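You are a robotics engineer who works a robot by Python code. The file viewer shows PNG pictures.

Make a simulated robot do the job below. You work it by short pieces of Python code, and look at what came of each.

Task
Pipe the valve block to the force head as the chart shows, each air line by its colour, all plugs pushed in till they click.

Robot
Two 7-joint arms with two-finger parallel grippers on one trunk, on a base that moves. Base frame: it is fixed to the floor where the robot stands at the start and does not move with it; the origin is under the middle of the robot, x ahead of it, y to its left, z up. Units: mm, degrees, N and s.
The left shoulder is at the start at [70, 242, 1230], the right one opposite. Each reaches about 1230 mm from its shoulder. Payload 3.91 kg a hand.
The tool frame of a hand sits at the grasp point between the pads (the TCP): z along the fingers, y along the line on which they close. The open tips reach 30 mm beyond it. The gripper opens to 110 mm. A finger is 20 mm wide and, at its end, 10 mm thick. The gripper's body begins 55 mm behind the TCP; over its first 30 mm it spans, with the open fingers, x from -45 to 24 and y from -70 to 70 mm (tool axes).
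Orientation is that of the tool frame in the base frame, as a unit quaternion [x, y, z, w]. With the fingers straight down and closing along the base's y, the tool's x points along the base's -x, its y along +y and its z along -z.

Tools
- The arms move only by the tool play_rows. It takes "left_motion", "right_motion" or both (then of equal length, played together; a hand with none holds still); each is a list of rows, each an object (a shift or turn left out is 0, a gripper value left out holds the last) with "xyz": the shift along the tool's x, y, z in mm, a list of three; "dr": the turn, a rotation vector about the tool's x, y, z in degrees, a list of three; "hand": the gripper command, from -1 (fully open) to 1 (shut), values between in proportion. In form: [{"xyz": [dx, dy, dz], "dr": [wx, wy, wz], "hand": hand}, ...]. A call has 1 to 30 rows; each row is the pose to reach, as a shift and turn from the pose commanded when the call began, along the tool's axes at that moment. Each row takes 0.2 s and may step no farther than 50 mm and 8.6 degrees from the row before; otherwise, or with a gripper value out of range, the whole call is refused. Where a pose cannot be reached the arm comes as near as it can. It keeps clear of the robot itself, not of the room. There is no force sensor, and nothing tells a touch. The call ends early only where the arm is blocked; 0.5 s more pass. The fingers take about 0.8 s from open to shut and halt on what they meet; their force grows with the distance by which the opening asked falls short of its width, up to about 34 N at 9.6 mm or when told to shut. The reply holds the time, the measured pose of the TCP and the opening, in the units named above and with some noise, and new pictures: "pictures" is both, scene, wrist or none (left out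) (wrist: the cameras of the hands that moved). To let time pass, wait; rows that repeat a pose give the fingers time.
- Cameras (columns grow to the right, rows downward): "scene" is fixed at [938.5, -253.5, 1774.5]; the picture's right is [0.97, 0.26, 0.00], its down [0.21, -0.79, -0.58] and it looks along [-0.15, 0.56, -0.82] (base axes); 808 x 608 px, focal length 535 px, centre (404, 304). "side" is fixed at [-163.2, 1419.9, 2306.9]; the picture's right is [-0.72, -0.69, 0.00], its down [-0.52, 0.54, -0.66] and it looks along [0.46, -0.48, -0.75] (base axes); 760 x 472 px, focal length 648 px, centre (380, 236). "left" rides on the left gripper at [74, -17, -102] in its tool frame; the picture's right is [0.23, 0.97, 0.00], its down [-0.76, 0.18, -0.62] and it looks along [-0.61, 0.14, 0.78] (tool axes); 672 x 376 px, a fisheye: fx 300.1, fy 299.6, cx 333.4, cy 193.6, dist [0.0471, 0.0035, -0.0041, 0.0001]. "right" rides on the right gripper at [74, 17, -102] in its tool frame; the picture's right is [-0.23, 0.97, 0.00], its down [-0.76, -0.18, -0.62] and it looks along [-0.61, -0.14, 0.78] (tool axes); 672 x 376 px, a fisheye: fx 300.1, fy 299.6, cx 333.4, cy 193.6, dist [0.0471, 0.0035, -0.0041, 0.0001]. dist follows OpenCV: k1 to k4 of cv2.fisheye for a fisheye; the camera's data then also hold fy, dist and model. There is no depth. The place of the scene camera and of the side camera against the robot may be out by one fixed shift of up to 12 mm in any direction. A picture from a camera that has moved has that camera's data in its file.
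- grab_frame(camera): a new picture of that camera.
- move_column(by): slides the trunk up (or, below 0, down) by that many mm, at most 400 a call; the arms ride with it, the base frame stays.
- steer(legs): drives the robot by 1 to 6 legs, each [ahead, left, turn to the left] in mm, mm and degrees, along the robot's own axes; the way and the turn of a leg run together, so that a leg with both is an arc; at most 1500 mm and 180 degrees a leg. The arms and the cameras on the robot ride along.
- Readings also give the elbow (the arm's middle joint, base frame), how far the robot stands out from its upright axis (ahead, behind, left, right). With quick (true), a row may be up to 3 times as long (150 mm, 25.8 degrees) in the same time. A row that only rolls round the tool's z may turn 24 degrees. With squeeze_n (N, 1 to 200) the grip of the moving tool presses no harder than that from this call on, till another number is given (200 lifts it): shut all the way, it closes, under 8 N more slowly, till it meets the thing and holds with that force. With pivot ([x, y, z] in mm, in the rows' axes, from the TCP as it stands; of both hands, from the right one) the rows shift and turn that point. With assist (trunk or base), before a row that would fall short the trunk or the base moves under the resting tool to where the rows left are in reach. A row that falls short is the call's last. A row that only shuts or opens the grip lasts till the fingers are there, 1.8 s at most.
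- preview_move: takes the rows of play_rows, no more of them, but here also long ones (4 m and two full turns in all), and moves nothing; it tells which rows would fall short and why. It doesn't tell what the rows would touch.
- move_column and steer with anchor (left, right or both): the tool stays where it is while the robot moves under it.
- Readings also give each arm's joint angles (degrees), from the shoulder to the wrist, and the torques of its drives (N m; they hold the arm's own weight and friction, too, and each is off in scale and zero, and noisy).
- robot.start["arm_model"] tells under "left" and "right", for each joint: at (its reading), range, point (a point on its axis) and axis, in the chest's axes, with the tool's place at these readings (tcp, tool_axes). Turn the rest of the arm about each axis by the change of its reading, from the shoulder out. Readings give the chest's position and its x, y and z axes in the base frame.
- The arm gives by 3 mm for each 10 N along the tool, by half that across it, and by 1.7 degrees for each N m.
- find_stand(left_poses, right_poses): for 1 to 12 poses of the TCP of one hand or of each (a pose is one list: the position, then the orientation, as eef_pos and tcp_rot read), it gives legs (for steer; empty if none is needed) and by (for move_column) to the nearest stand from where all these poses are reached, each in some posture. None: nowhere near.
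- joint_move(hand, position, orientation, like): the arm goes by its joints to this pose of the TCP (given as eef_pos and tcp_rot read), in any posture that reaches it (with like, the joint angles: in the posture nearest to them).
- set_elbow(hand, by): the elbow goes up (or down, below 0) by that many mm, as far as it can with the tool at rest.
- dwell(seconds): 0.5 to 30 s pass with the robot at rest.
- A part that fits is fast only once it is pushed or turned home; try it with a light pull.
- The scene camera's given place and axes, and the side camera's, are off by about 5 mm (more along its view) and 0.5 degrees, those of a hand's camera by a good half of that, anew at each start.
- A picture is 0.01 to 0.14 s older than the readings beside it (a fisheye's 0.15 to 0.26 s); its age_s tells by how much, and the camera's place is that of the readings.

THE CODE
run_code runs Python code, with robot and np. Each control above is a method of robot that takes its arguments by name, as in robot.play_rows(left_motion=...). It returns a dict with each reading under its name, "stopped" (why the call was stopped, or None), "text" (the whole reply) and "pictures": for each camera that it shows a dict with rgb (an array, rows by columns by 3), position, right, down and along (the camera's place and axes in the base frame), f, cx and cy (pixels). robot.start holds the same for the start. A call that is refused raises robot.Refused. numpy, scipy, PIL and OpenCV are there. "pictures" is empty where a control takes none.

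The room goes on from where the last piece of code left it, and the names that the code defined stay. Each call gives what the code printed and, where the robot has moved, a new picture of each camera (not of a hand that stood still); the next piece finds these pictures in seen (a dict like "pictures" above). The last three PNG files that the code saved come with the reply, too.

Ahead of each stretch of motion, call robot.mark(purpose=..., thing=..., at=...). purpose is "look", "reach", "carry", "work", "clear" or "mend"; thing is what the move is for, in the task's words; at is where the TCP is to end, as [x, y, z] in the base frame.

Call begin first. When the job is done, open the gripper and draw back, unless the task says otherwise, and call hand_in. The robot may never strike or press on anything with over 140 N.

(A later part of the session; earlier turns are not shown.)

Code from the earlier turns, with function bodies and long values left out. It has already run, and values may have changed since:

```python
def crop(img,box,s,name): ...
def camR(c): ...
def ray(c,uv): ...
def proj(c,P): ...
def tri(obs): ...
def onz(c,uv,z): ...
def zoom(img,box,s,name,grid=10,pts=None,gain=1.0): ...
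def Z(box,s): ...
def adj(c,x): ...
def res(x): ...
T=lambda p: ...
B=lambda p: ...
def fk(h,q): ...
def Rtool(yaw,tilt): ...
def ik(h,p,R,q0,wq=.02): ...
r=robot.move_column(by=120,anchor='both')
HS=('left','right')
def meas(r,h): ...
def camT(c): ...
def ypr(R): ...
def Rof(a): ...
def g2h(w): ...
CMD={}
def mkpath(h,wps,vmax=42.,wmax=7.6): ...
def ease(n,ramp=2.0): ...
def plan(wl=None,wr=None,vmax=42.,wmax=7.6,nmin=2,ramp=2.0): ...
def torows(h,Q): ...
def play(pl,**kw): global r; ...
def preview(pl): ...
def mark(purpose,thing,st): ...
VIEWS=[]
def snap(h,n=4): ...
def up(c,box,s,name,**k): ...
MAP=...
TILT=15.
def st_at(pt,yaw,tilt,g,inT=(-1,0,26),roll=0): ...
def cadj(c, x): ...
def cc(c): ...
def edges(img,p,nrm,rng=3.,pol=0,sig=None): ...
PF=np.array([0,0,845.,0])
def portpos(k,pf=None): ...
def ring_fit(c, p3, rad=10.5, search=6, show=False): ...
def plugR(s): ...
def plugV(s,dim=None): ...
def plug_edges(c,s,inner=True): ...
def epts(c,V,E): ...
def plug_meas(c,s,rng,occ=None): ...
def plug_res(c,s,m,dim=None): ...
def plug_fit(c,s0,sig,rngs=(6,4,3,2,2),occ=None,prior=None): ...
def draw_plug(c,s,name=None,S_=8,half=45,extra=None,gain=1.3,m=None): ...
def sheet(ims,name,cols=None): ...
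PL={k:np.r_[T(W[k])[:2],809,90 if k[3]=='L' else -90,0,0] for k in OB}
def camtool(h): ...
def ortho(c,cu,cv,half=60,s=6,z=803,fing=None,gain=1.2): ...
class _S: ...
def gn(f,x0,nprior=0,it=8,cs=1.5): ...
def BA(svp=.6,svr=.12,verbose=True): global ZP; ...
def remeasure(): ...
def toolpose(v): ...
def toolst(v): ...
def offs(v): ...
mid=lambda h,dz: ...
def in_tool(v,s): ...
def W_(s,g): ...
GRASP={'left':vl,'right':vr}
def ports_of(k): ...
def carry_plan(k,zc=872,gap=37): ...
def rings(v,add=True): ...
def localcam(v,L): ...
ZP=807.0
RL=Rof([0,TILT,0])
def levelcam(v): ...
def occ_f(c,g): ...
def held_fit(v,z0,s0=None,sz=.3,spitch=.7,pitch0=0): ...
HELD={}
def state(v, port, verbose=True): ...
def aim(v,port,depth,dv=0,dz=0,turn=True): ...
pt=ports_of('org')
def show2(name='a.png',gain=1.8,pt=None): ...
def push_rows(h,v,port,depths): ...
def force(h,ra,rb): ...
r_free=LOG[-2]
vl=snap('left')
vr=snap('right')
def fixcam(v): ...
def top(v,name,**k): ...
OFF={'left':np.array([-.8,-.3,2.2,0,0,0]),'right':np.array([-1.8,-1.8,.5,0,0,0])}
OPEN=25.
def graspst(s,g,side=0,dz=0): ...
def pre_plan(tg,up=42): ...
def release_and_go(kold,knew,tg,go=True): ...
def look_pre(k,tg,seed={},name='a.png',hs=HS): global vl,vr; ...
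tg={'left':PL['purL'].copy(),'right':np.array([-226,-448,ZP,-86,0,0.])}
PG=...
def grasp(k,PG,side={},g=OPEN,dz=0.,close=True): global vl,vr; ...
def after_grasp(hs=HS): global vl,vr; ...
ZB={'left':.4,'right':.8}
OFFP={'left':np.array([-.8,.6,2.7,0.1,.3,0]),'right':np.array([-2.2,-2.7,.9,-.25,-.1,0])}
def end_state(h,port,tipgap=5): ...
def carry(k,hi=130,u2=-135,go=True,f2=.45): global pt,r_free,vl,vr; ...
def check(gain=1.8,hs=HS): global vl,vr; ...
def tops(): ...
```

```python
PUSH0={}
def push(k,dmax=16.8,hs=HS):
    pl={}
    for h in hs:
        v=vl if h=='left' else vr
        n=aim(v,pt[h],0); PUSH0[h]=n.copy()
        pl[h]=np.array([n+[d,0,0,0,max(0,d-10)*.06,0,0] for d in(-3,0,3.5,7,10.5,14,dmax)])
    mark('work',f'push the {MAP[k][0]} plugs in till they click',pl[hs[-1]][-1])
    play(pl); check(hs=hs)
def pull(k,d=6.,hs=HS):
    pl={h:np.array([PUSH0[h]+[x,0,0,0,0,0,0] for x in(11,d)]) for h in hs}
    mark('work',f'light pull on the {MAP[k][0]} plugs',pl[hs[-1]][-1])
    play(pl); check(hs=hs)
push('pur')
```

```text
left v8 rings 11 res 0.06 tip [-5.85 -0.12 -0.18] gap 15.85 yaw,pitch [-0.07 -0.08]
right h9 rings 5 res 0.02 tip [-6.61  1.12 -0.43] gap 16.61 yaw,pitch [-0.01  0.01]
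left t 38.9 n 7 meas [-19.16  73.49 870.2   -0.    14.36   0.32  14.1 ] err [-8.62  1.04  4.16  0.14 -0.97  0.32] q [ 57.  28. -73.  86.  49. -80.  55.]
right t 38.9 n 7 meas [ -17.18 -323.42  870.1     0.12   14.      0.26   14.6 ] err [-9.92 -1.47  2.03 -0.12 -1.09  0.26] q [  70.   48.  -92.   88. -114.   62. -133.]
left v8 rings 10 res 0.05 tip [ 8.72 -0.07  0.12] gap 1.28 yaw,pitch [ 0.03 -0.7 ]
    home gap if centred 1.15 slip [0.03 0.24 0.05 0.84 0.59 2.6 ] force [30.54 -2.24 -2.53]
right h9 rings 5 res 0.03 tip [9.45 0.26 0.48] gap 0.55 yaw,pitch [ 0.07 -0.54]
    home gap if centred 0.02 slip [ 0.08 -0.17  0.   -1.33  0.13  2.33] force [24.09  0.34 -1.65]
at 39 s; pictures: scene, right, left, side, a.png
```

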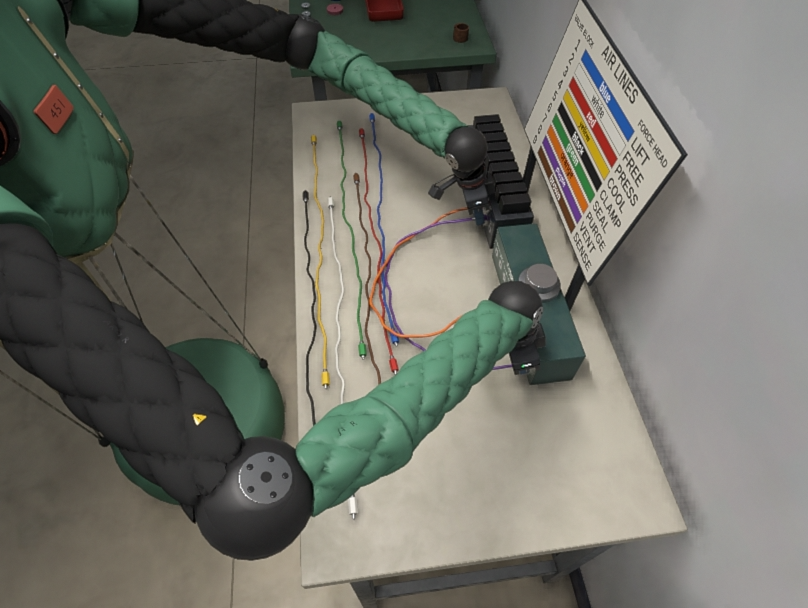

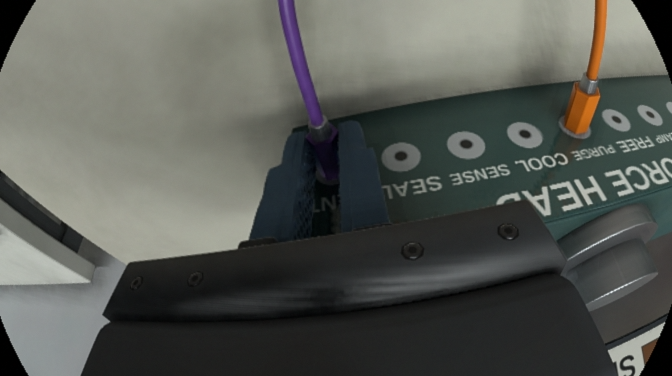

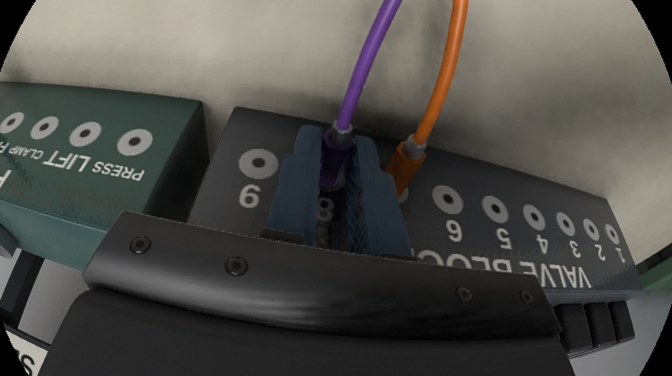

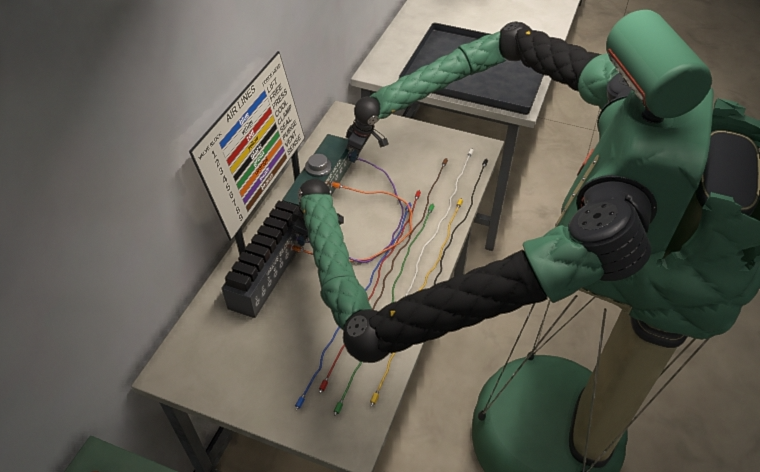

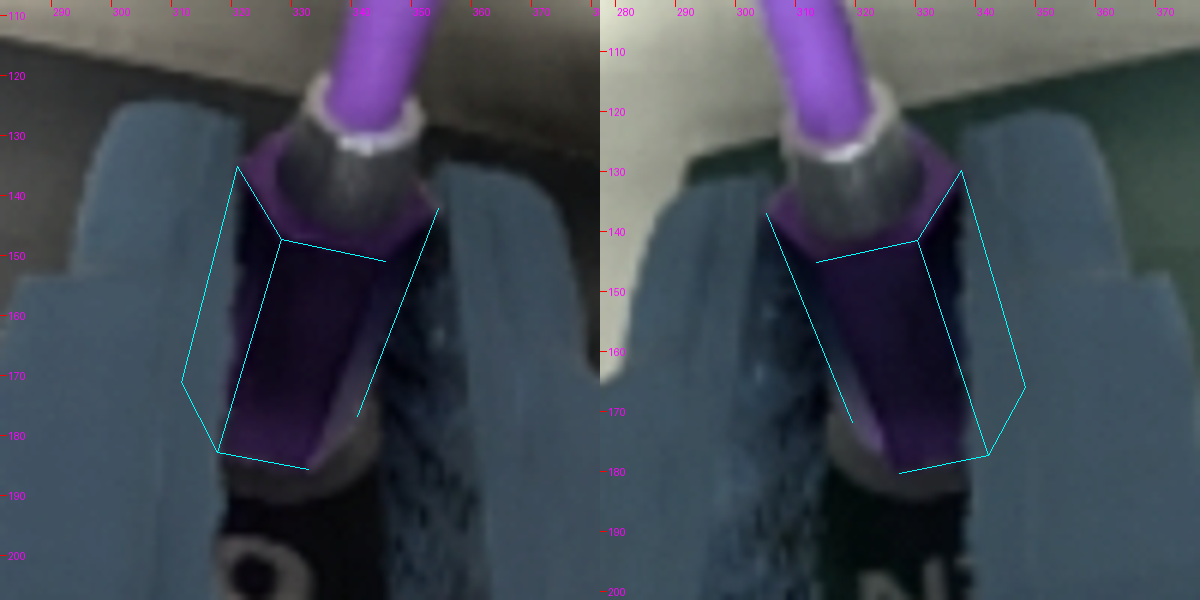

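```python
pull('pur',d=5.0)
zoom(snap('scene',8)['rgb'],(350,270,450,390),10,'b.png',gain=1.2);zoom(snap('side',8)['rgb'],(370,170,450,260),12,'c.png',gain=1.3)
```

```text
left t 39.8 n 2 meas [-19.7   73.49 869.8    0.01  15.42   0.35  14.1 ] err [2.65 1.04 3.76 0.15 0.5  0.35] q [ 57.  28. -73.  88.  48. -80.  57.]
right t 39.8 n 2 meas [ -17.63 -323.46  869.8     0.25   14.94    0.29   14.6 ] err [ 1.43 -1.5   1.73  0.01  0.27  0.29] q [  70.   48.  -92.   90. -115.   62. -132.]
left v8 rings 10 res 0.06 tip [ 8.61 -0.02  0.2 ] gap 1.39 yaw,pitch [0.3  0.11]
    home gap if centred 1.16 slip [-0.02  0.26  0.05  0.98  0.57  2.33] force [-3.94  0.12 -1.63]
right h9 rings 5 res 0.08 tip [9.51 0.29 0.53] gap 0.49 yaw,pitch [0.23 0.31]
    home gap if centred -0.1 slip [-0.12 -0.13 -0.   -1.36  0.12  2.46] force [-8.12 -1.95  2.8 ]
at 40 s; pictures: scene, side, a.png, b.png, c.png
```

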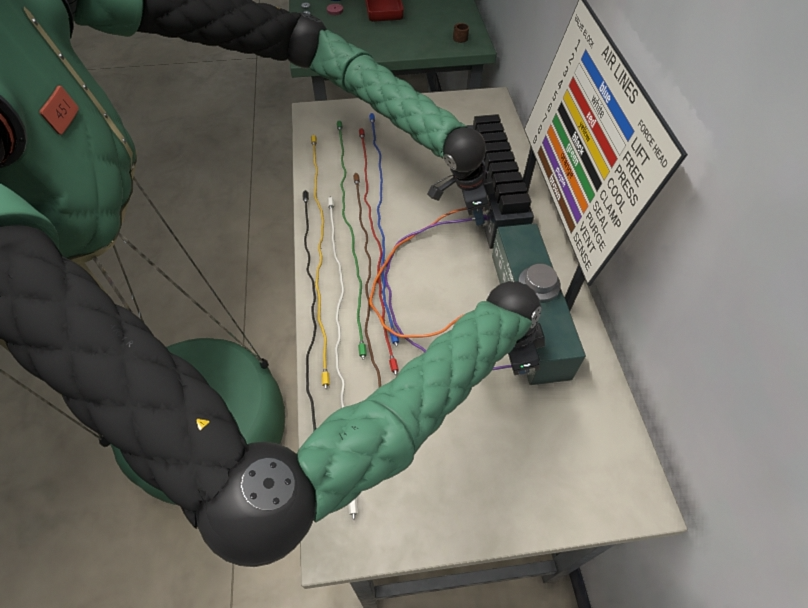

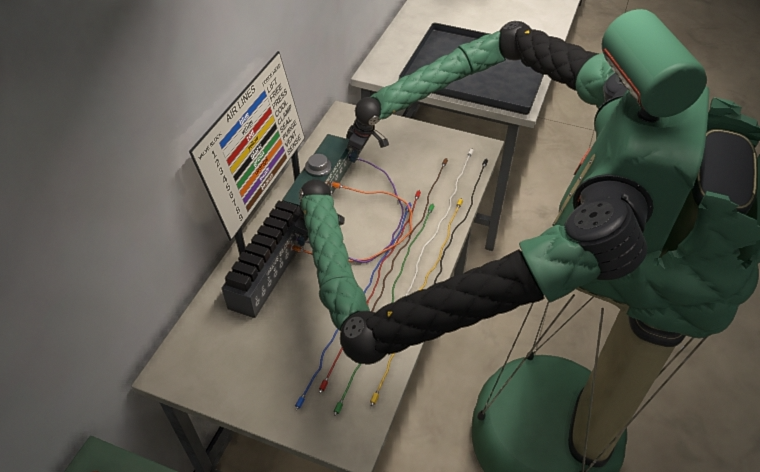

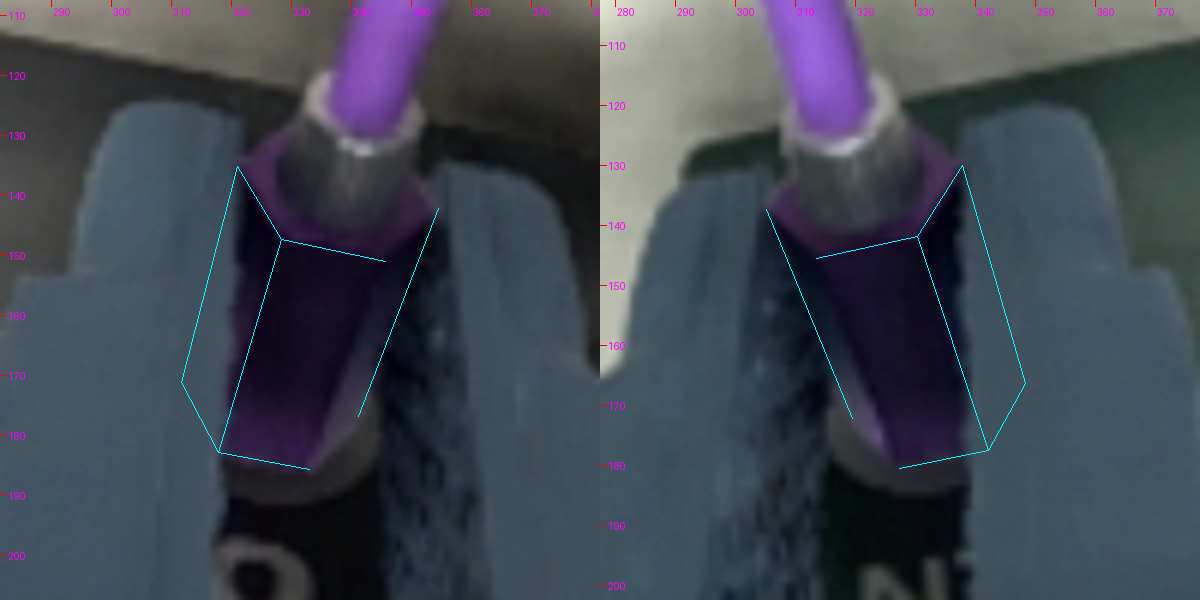

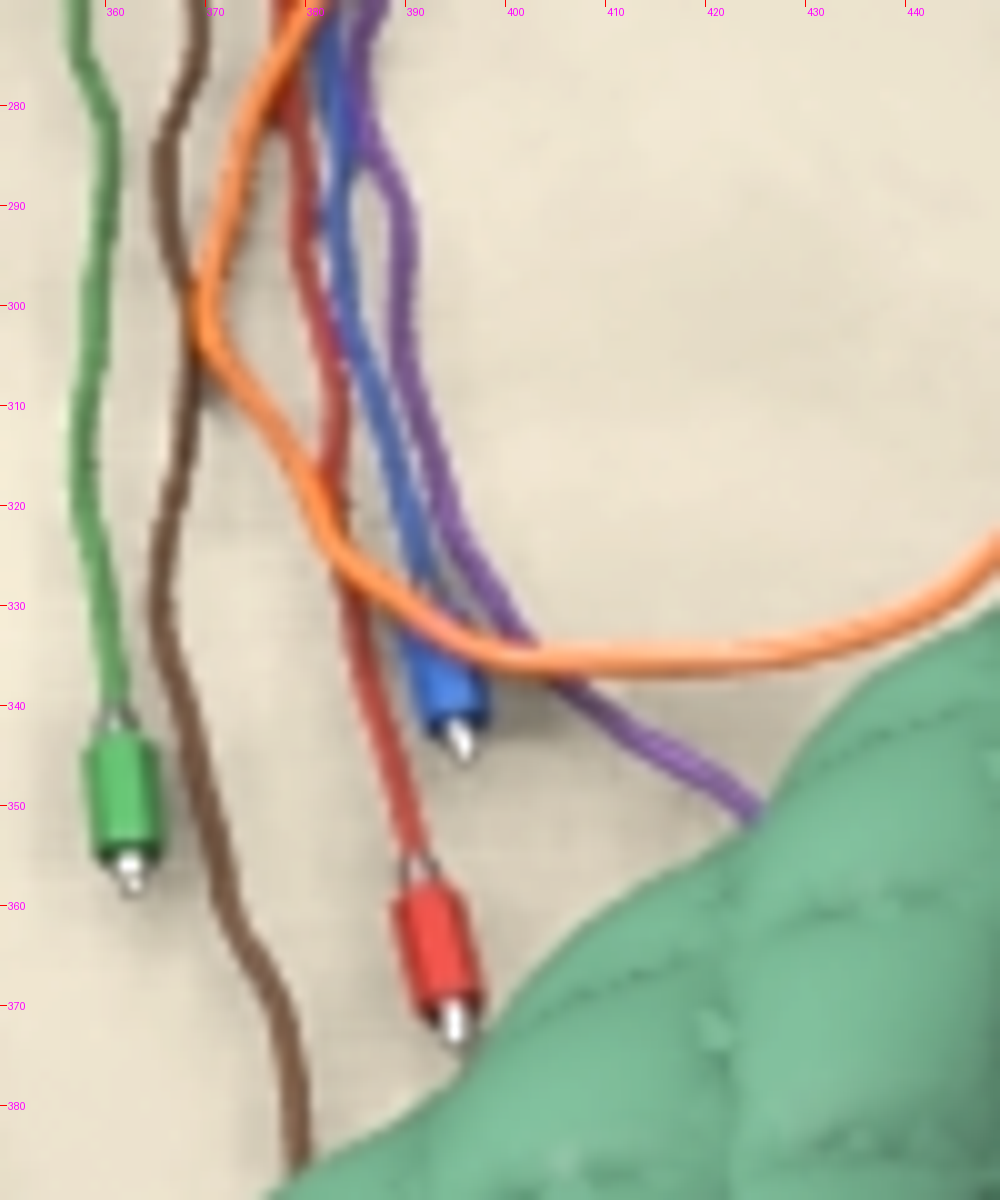

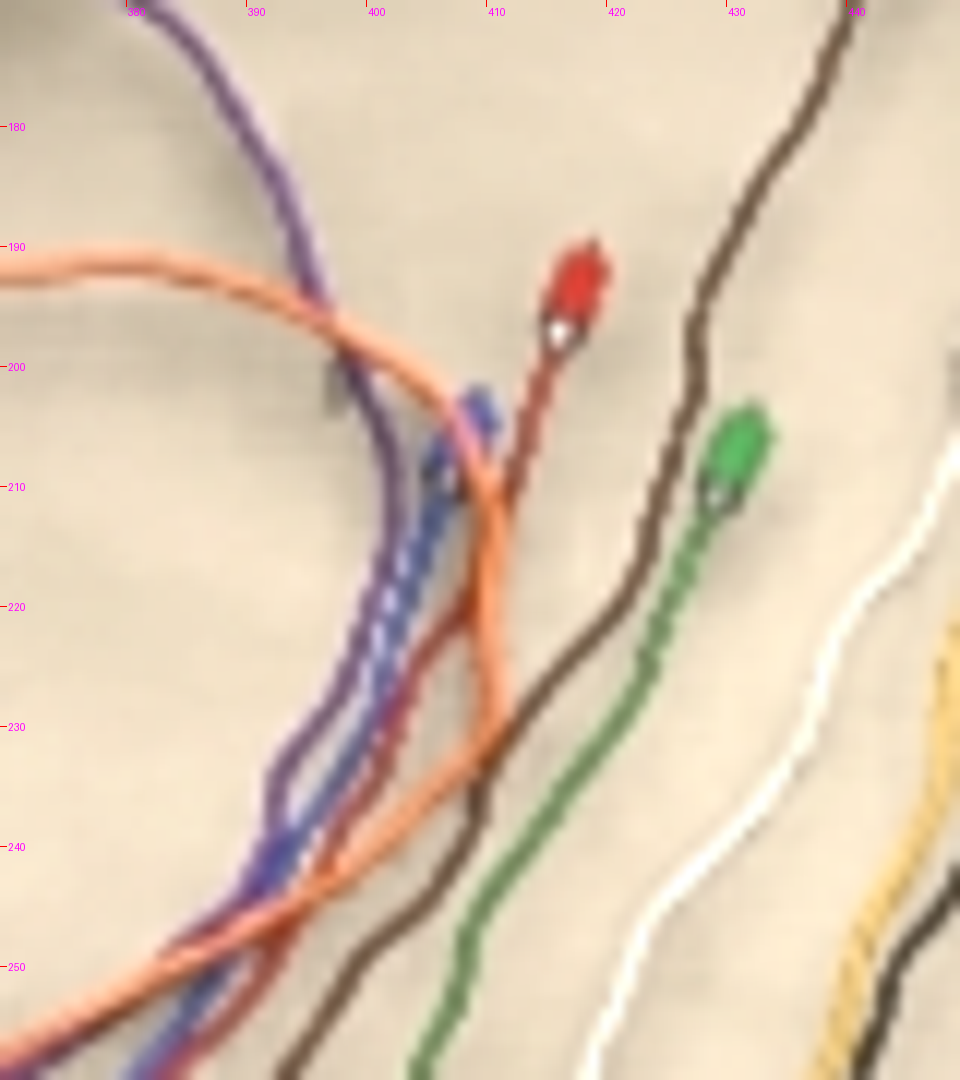

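```python
mark('work','light pull on the purple plug',CMD['left'])
play({'left':np.array([CMD['left']+[-1.6,0,0,0,0,0,0]])}); check(hs=['left'])
def seated(v,port,occ=None,half=40):
    L=rings(v);c,x,e=localcam(v,L);best=None
    for ro in(-20,0,20):
      for gp in(0,2):
        s0=np.r_[portpos(port)+[-13-gp,0,0],PF[3],0,ro]
        s,m,e=plug_fit(c,s0,np.array([5,.3,.3,1,1,20]),rngs=(4,3,2,1.5),occ=occ)
        sc=np.sum(m[3]*np.exp(-(plug_res(c,s,m)/m[3]/.5)**2))
        if best is None or sc>best[0]: best=(sc,s,m,e)
    sc,s,m,e=best;d=s[:3]-portpos(port);print(port,'gap',round(-13-d[0],2),'off',d[1:],s[3:],'score',round(sc,1),round(e,2))
    return draw_plug(c,s,m=m,S_=6,half=half,gain=1.5)
sheet([seated(v,'h5') for v in VIEWS if v['hand']=='right' and 'cmd' in v and abs(v['cmd'][1]+322)<4],'b.png')
```

```text
left t 40.3 n 1 meas [-20.52  71.77 868.    -0.1   15.64   0.32  14.1 ] err [ 3.43 -0.67  1.96  0.04  0.73  0.32] q [ 57.  29. -73.  88.  48. -80.  57.]
left v8 rings 10 res 0.05 tip [8.51 0.02 0.2 ] gap 1.49 yaw,pitch [0.17 0.51]
    home gap if centred 1.27 slip [0.03 0.2  0.05 1.08 0.6  1.99] force [-10.86   0.01   0.49]
h5 gap 0.55 off [-0.49 -0.43] [0.41 1.19 3.2 ] score 23.3 0.29
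h5 gap 0.77 off [-0.36 -0.33] [0.58 1.32 4.87] score 23.8 0.26
h5 gap 0.76 off [-0.39 -0.36] [0.54 1.53 5.04] score 23.7 0.24
at 40 s; pictures: scene, side, a.png, b.png
```

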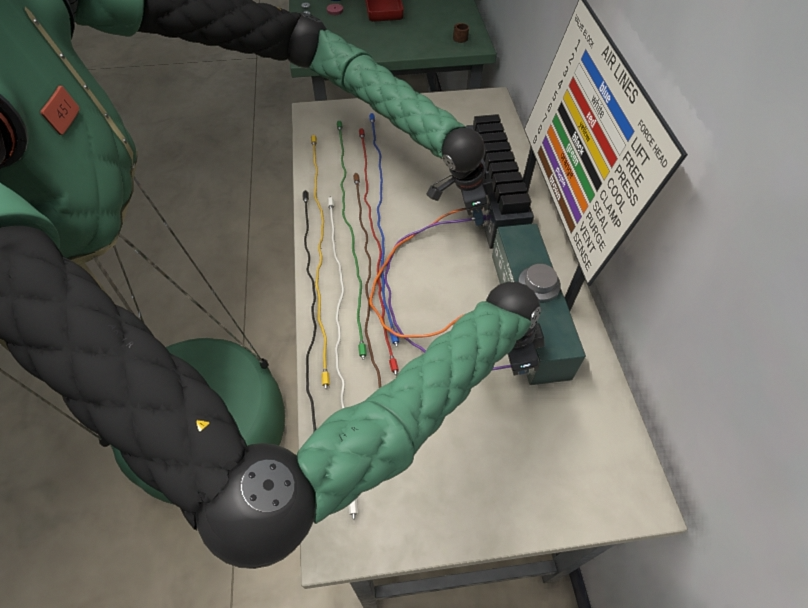

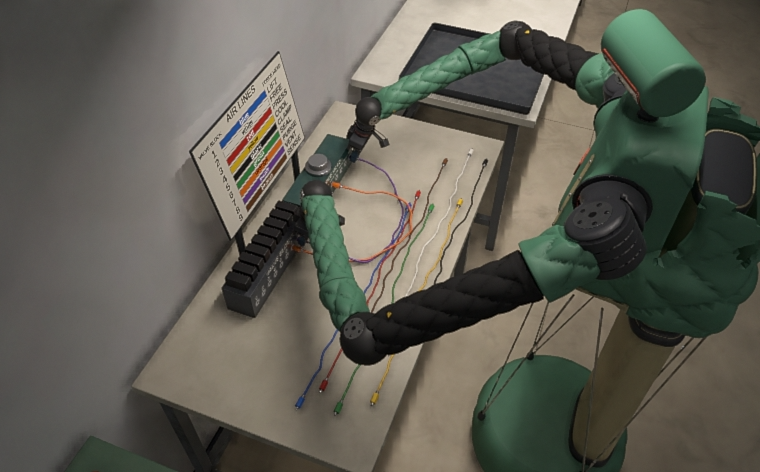

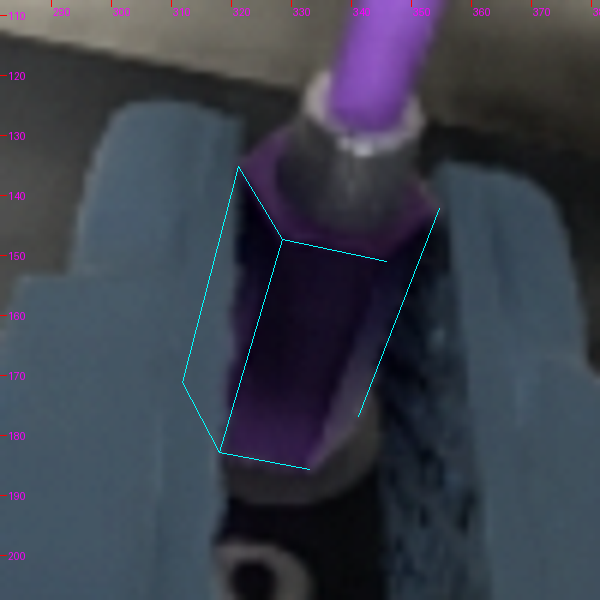

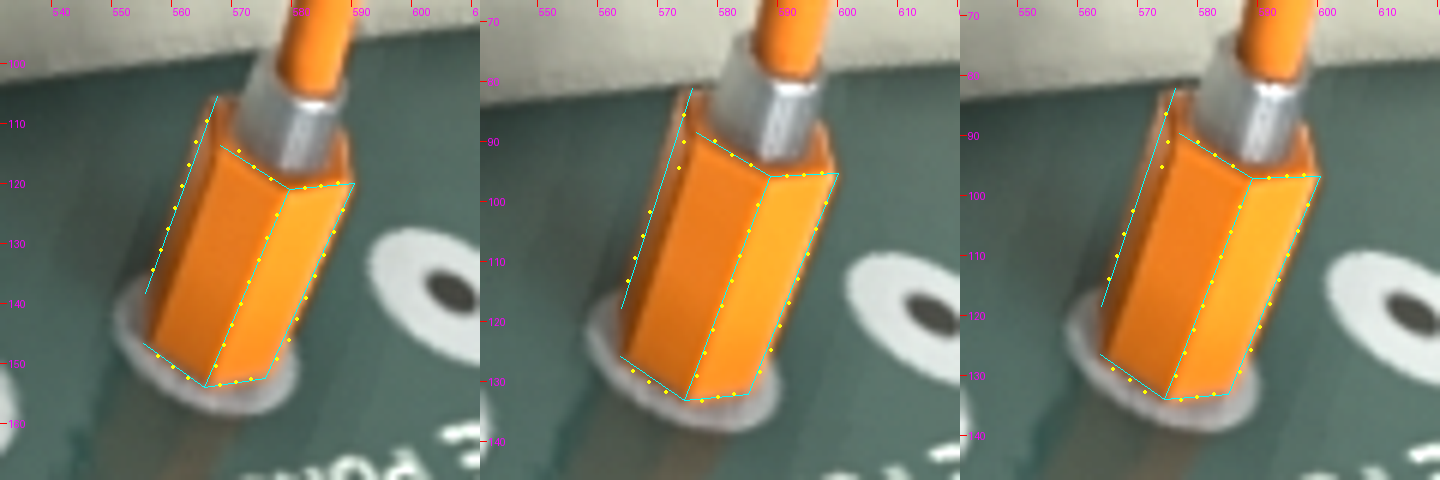

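```python
OFF={'left':np.array([-1.2,-.7,2.8,0,0,0]),'right':np.array([-3.,-2.2,.8,0,0,0])}
tg={'left':PL['redL'].copy(),'right':np.array([-259.5,-272,ZP,-88,0,0.])}
if release_and_go('pur','red',tg): PG=look_pre('red',tg); tops()
```

```text
every row is in reach
left t 41.7 n 1 meas [-25.91  72.59 868.8    0.07  15.11  -0.07  24.4 ] err [-1.97  0.14  2.76  0.21  0.19 -0.07] q [ 57.  29. -73.  88.  48. -80.  57.]
right t 41.7 n 1 meas [ -22.34 -322.81  870.5     0.29   14.77   -0.03   24.6 ] err [-3.28 -0.85  2.43  0.05  0.09 -0.03] q [  70.   48.  -92.   90. -116.   62. -132.]
left t 46.1 n 16 meas [-262.09  462.64  874.8    90.41   15.04   -0.22   24.4 ] err [-1.99 -0.69  3.49 -0.04  0.04 -0.22] q [ 35.  66. -56. 113.  53. -91. 134.]
right t 46.1 n 16 meas [-259.02 -261.48  874.9   -88.22   14.88    0.05   24.6 ] err [-2.19 -1.2   1.59 -0.22 -0.12  0.05] q [  60.   52.  -87.  116. -123.   93.  -25.]
left plug [-261.38  470.4   807.     89.91   -0.01   -0.01] score 30.6 0.16 offs [-2.02 -0.48  3.73 -0.09  0.2  -0.19] [-1.99 -0.69  3.49 -0.04  0.04 -0.22]
right plug [-259.6  -273.76  807.    -84.21   -0.01    0.01] score 21.7 0.27 offs [-3.78 -2.21  2.02 -0.2  -0.09 -0.03] [-2.19 -1.2   1.59 -0.22 -0.12  0.05]
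at 46 s; pictures: scene, right, left, side, a.png, b.png
```

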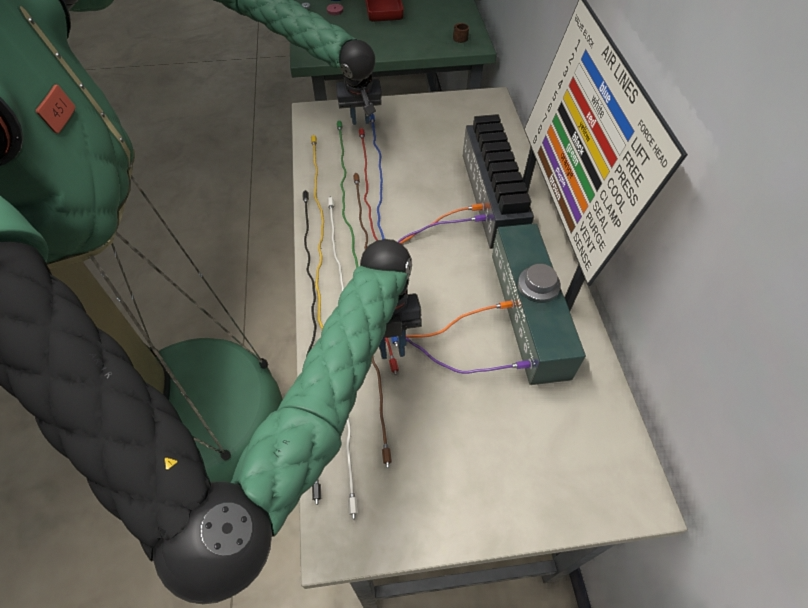

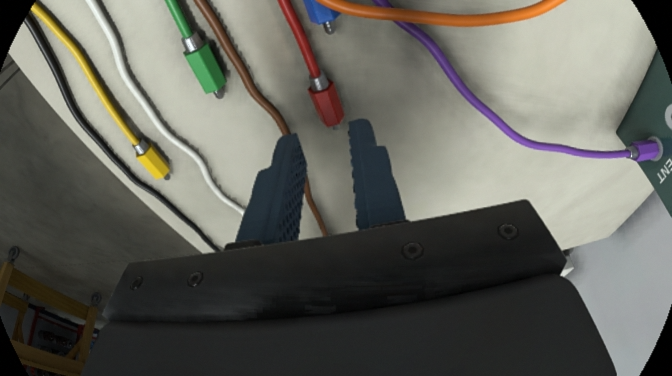

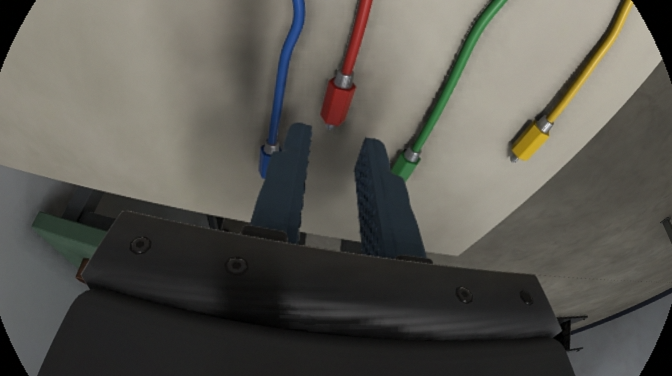

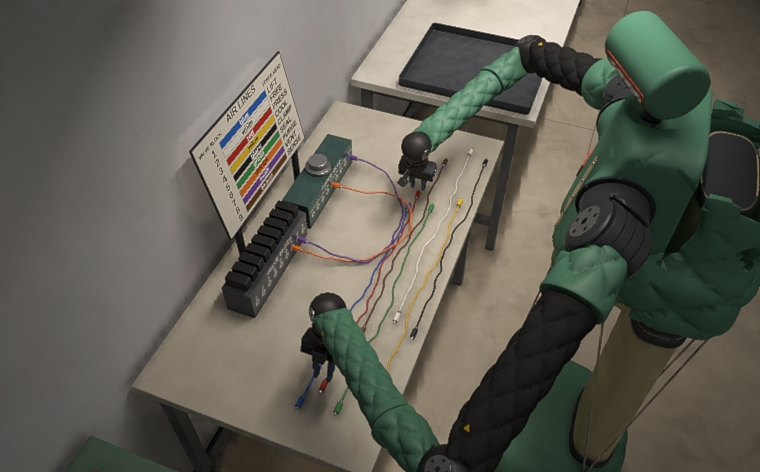

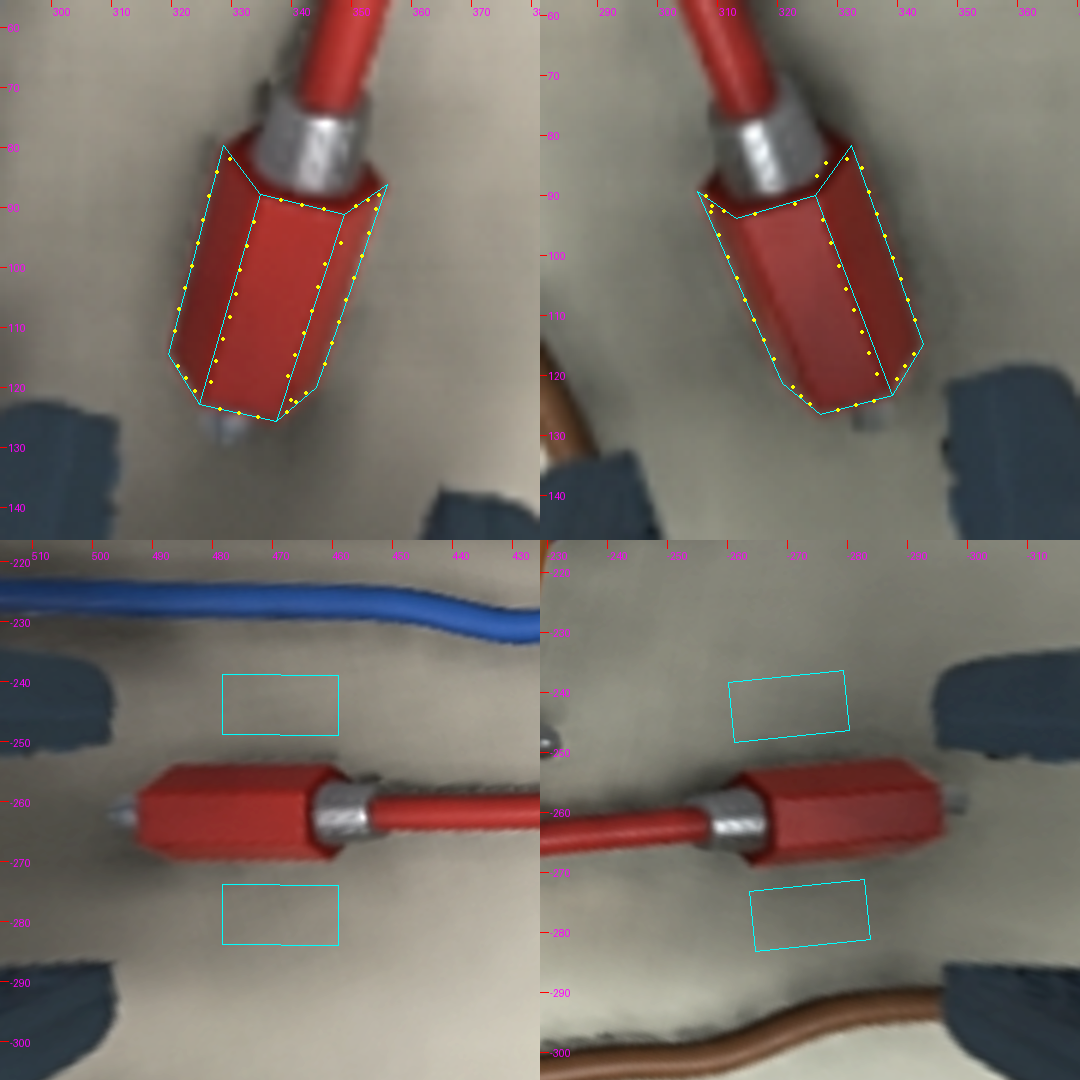

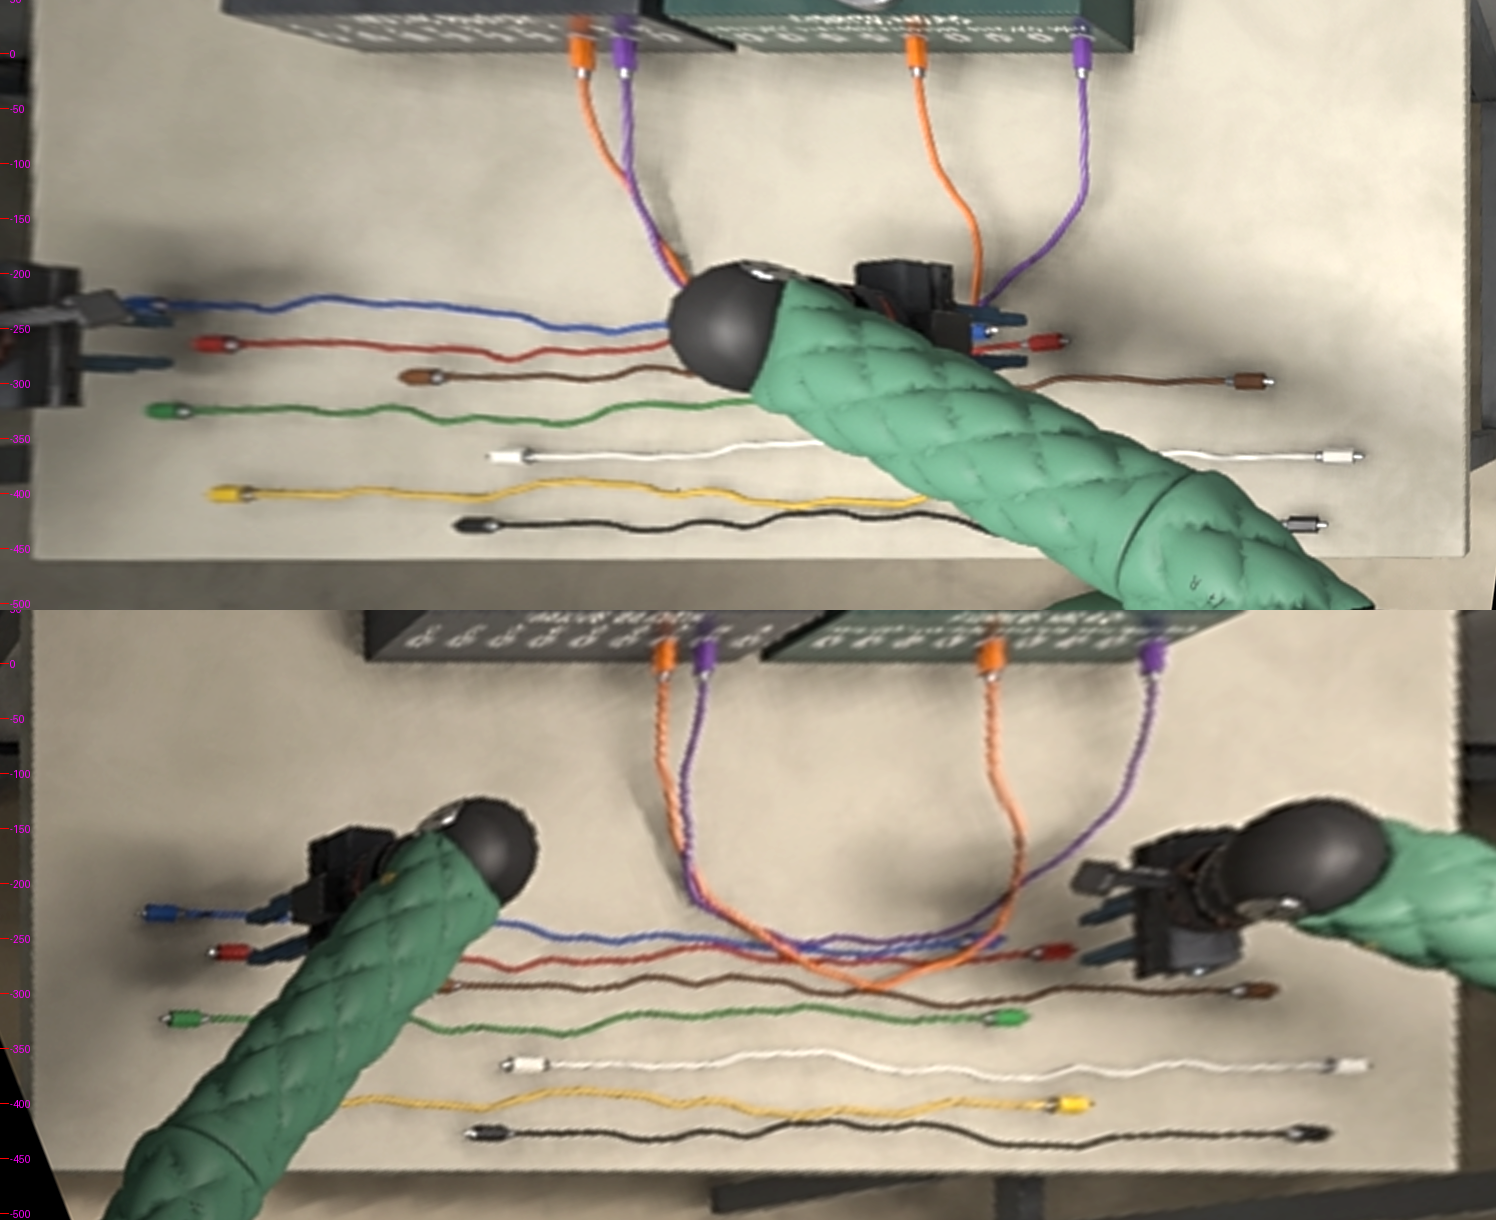

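```python
grasp('red',PG,dz=.7)
```

```text
left t 48.0 n 8 meas [-261.09  461.9   832.1    90.27   14.59    0.06   14.5 ] err [-1.72  0.56  2.9   0.3  -0.29 -0.15] q [ 33.  64. -58. 110.  51. -88. 134.]
right t 48.0 n 8 meas [-258.49 -263.32  831.4   -84.18   15.24   -0.4    14.5 ] err [-1.71 -1.25  0.39 -0.18  0.13 -0.39] q [  58.   51.  -89.  113. -126.   90.  -29.]
left tcp z 832.08 held [  8.29  -0.35 -24.73   0.81   0.27   0.89] 0.21 22
right tcp z 831.61 held [  8.17  -0.12 -23.8   -0.97  -0.21  -0.53] 0.12 18
at 48 s; pictures: scene, right, left, side, a.png
```

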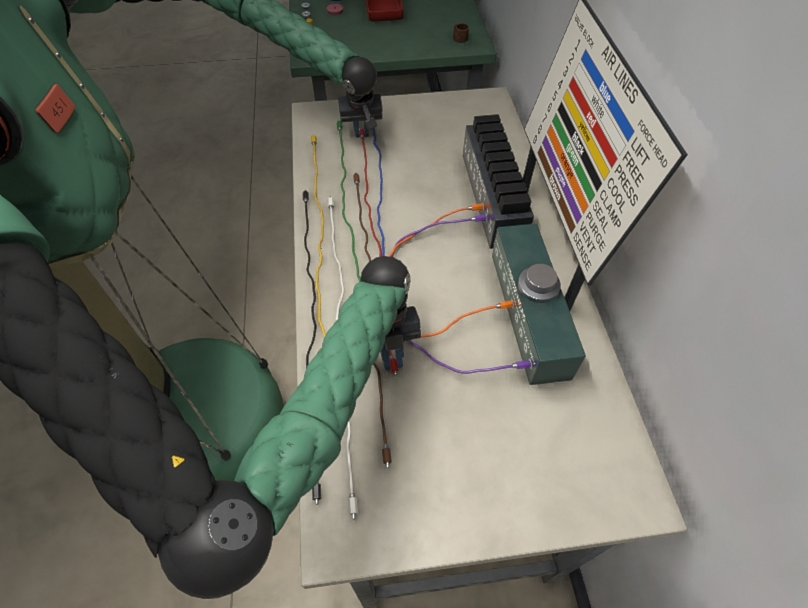

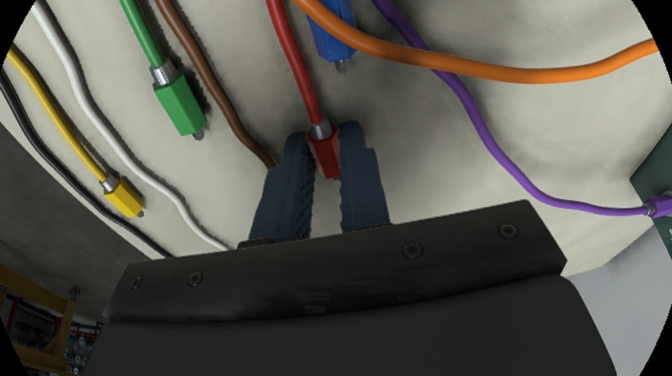

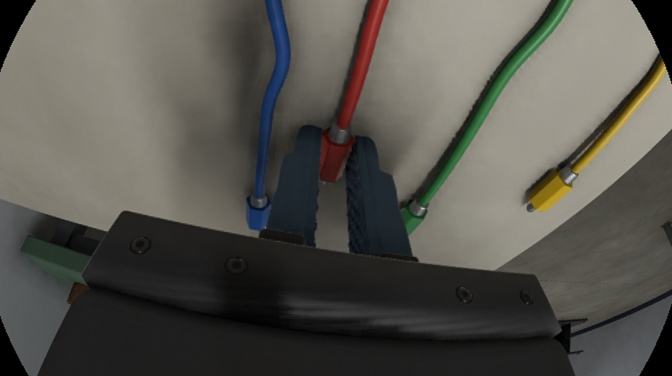

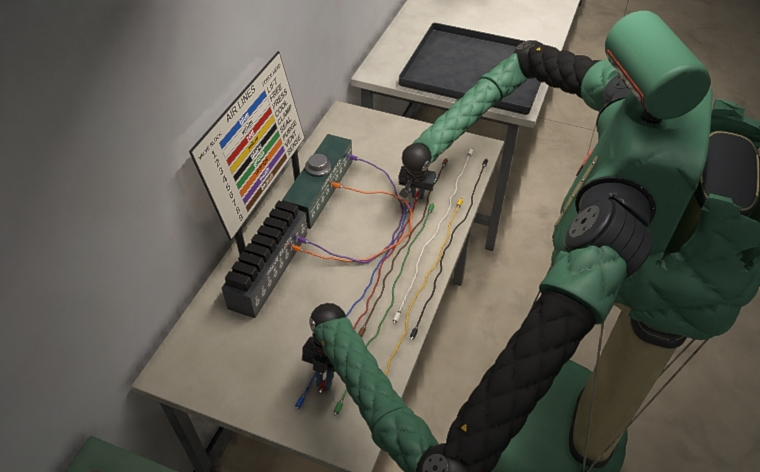

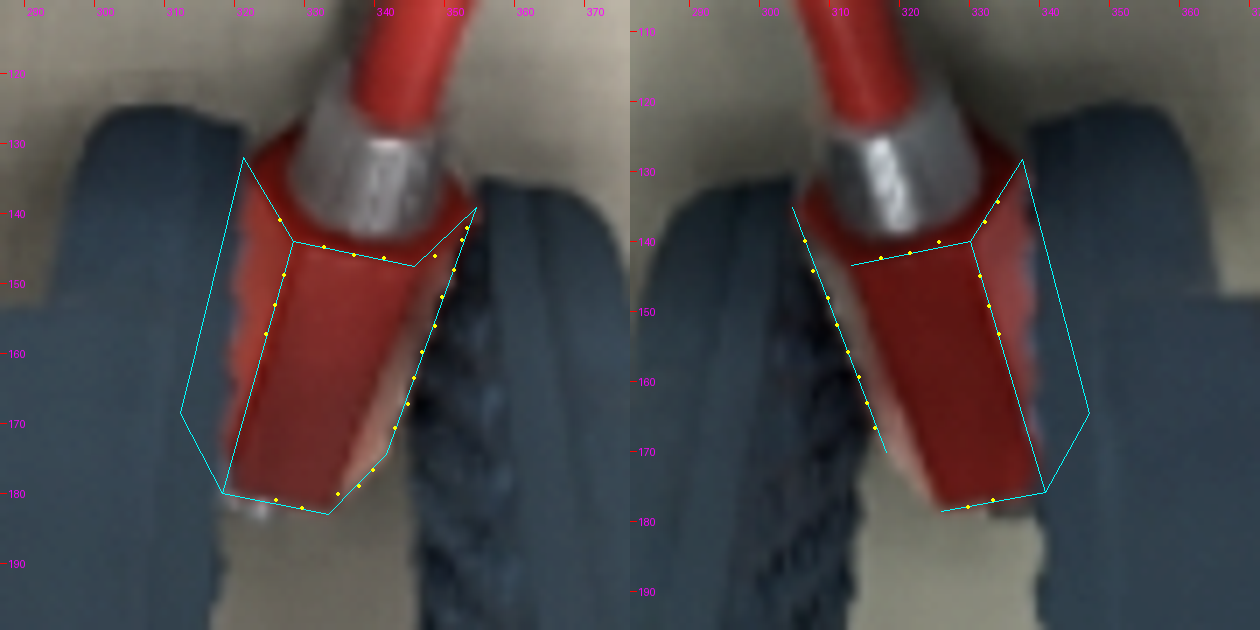

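```python
for h in HS: HELD[h][3]*=.3; HELD[h][1]*=.5
def extract(k,u_to,hi=90,hs=HS):
    w={}
    for h in HS:
        c=CMD[h];sg=1 if h=='left' else -1
        du=u_to-c[0]
        e=c+[du,-sg*3,hi,0,0,0,0]; e[3]=sg*88
        w[h]=[c+[du*.12,0,30,0,0,0,0],c+[du*.7,-sg*1,hi*.65,0,0,0,0],e]
    pl=plan(w['left'],w['right'],vmax=24)
    x=robot.preview_move(**{h+'_motion':torows(h,Q) for h,Q in pl.items()}); print(x['text'],len(pl['left']))
    if 'every row is in reach' not in x['text']: return
    mark('carry',f'{MAP[k][0]} air line, out from under the plugged lines',w['right'][-1]); play(pl)
extract('red',-330)
zoom(snap('side')['rgb'],(290,150,480,400),5,'a.png',gain=1.3);zoom(snap('scene')['rgb'],(290,100,520,400),4,'b.png')
```

```text
every row is in reach 8
left t 50.0 n 8 meas [-332.22  455.96  922.     88.38   14.89    0.08   14.5 ] err [-2.22 -2.38  2.8   0.38  0.   -0.13] q [ 32.  73. -55. 124.  55. -92. 137.]
right t 50.0 n 8 meas [-331.57 -258.51  922.8   -87.84   15.26   -0.16   14.5 ] err [-1.57  0.57  1.79  0.16  0.16 -0.15] q [  60.   56.  -86.  127. -122.   97.  -19.]
at 50 s; pictures: scene, right, left, side, a.png, b.png
```

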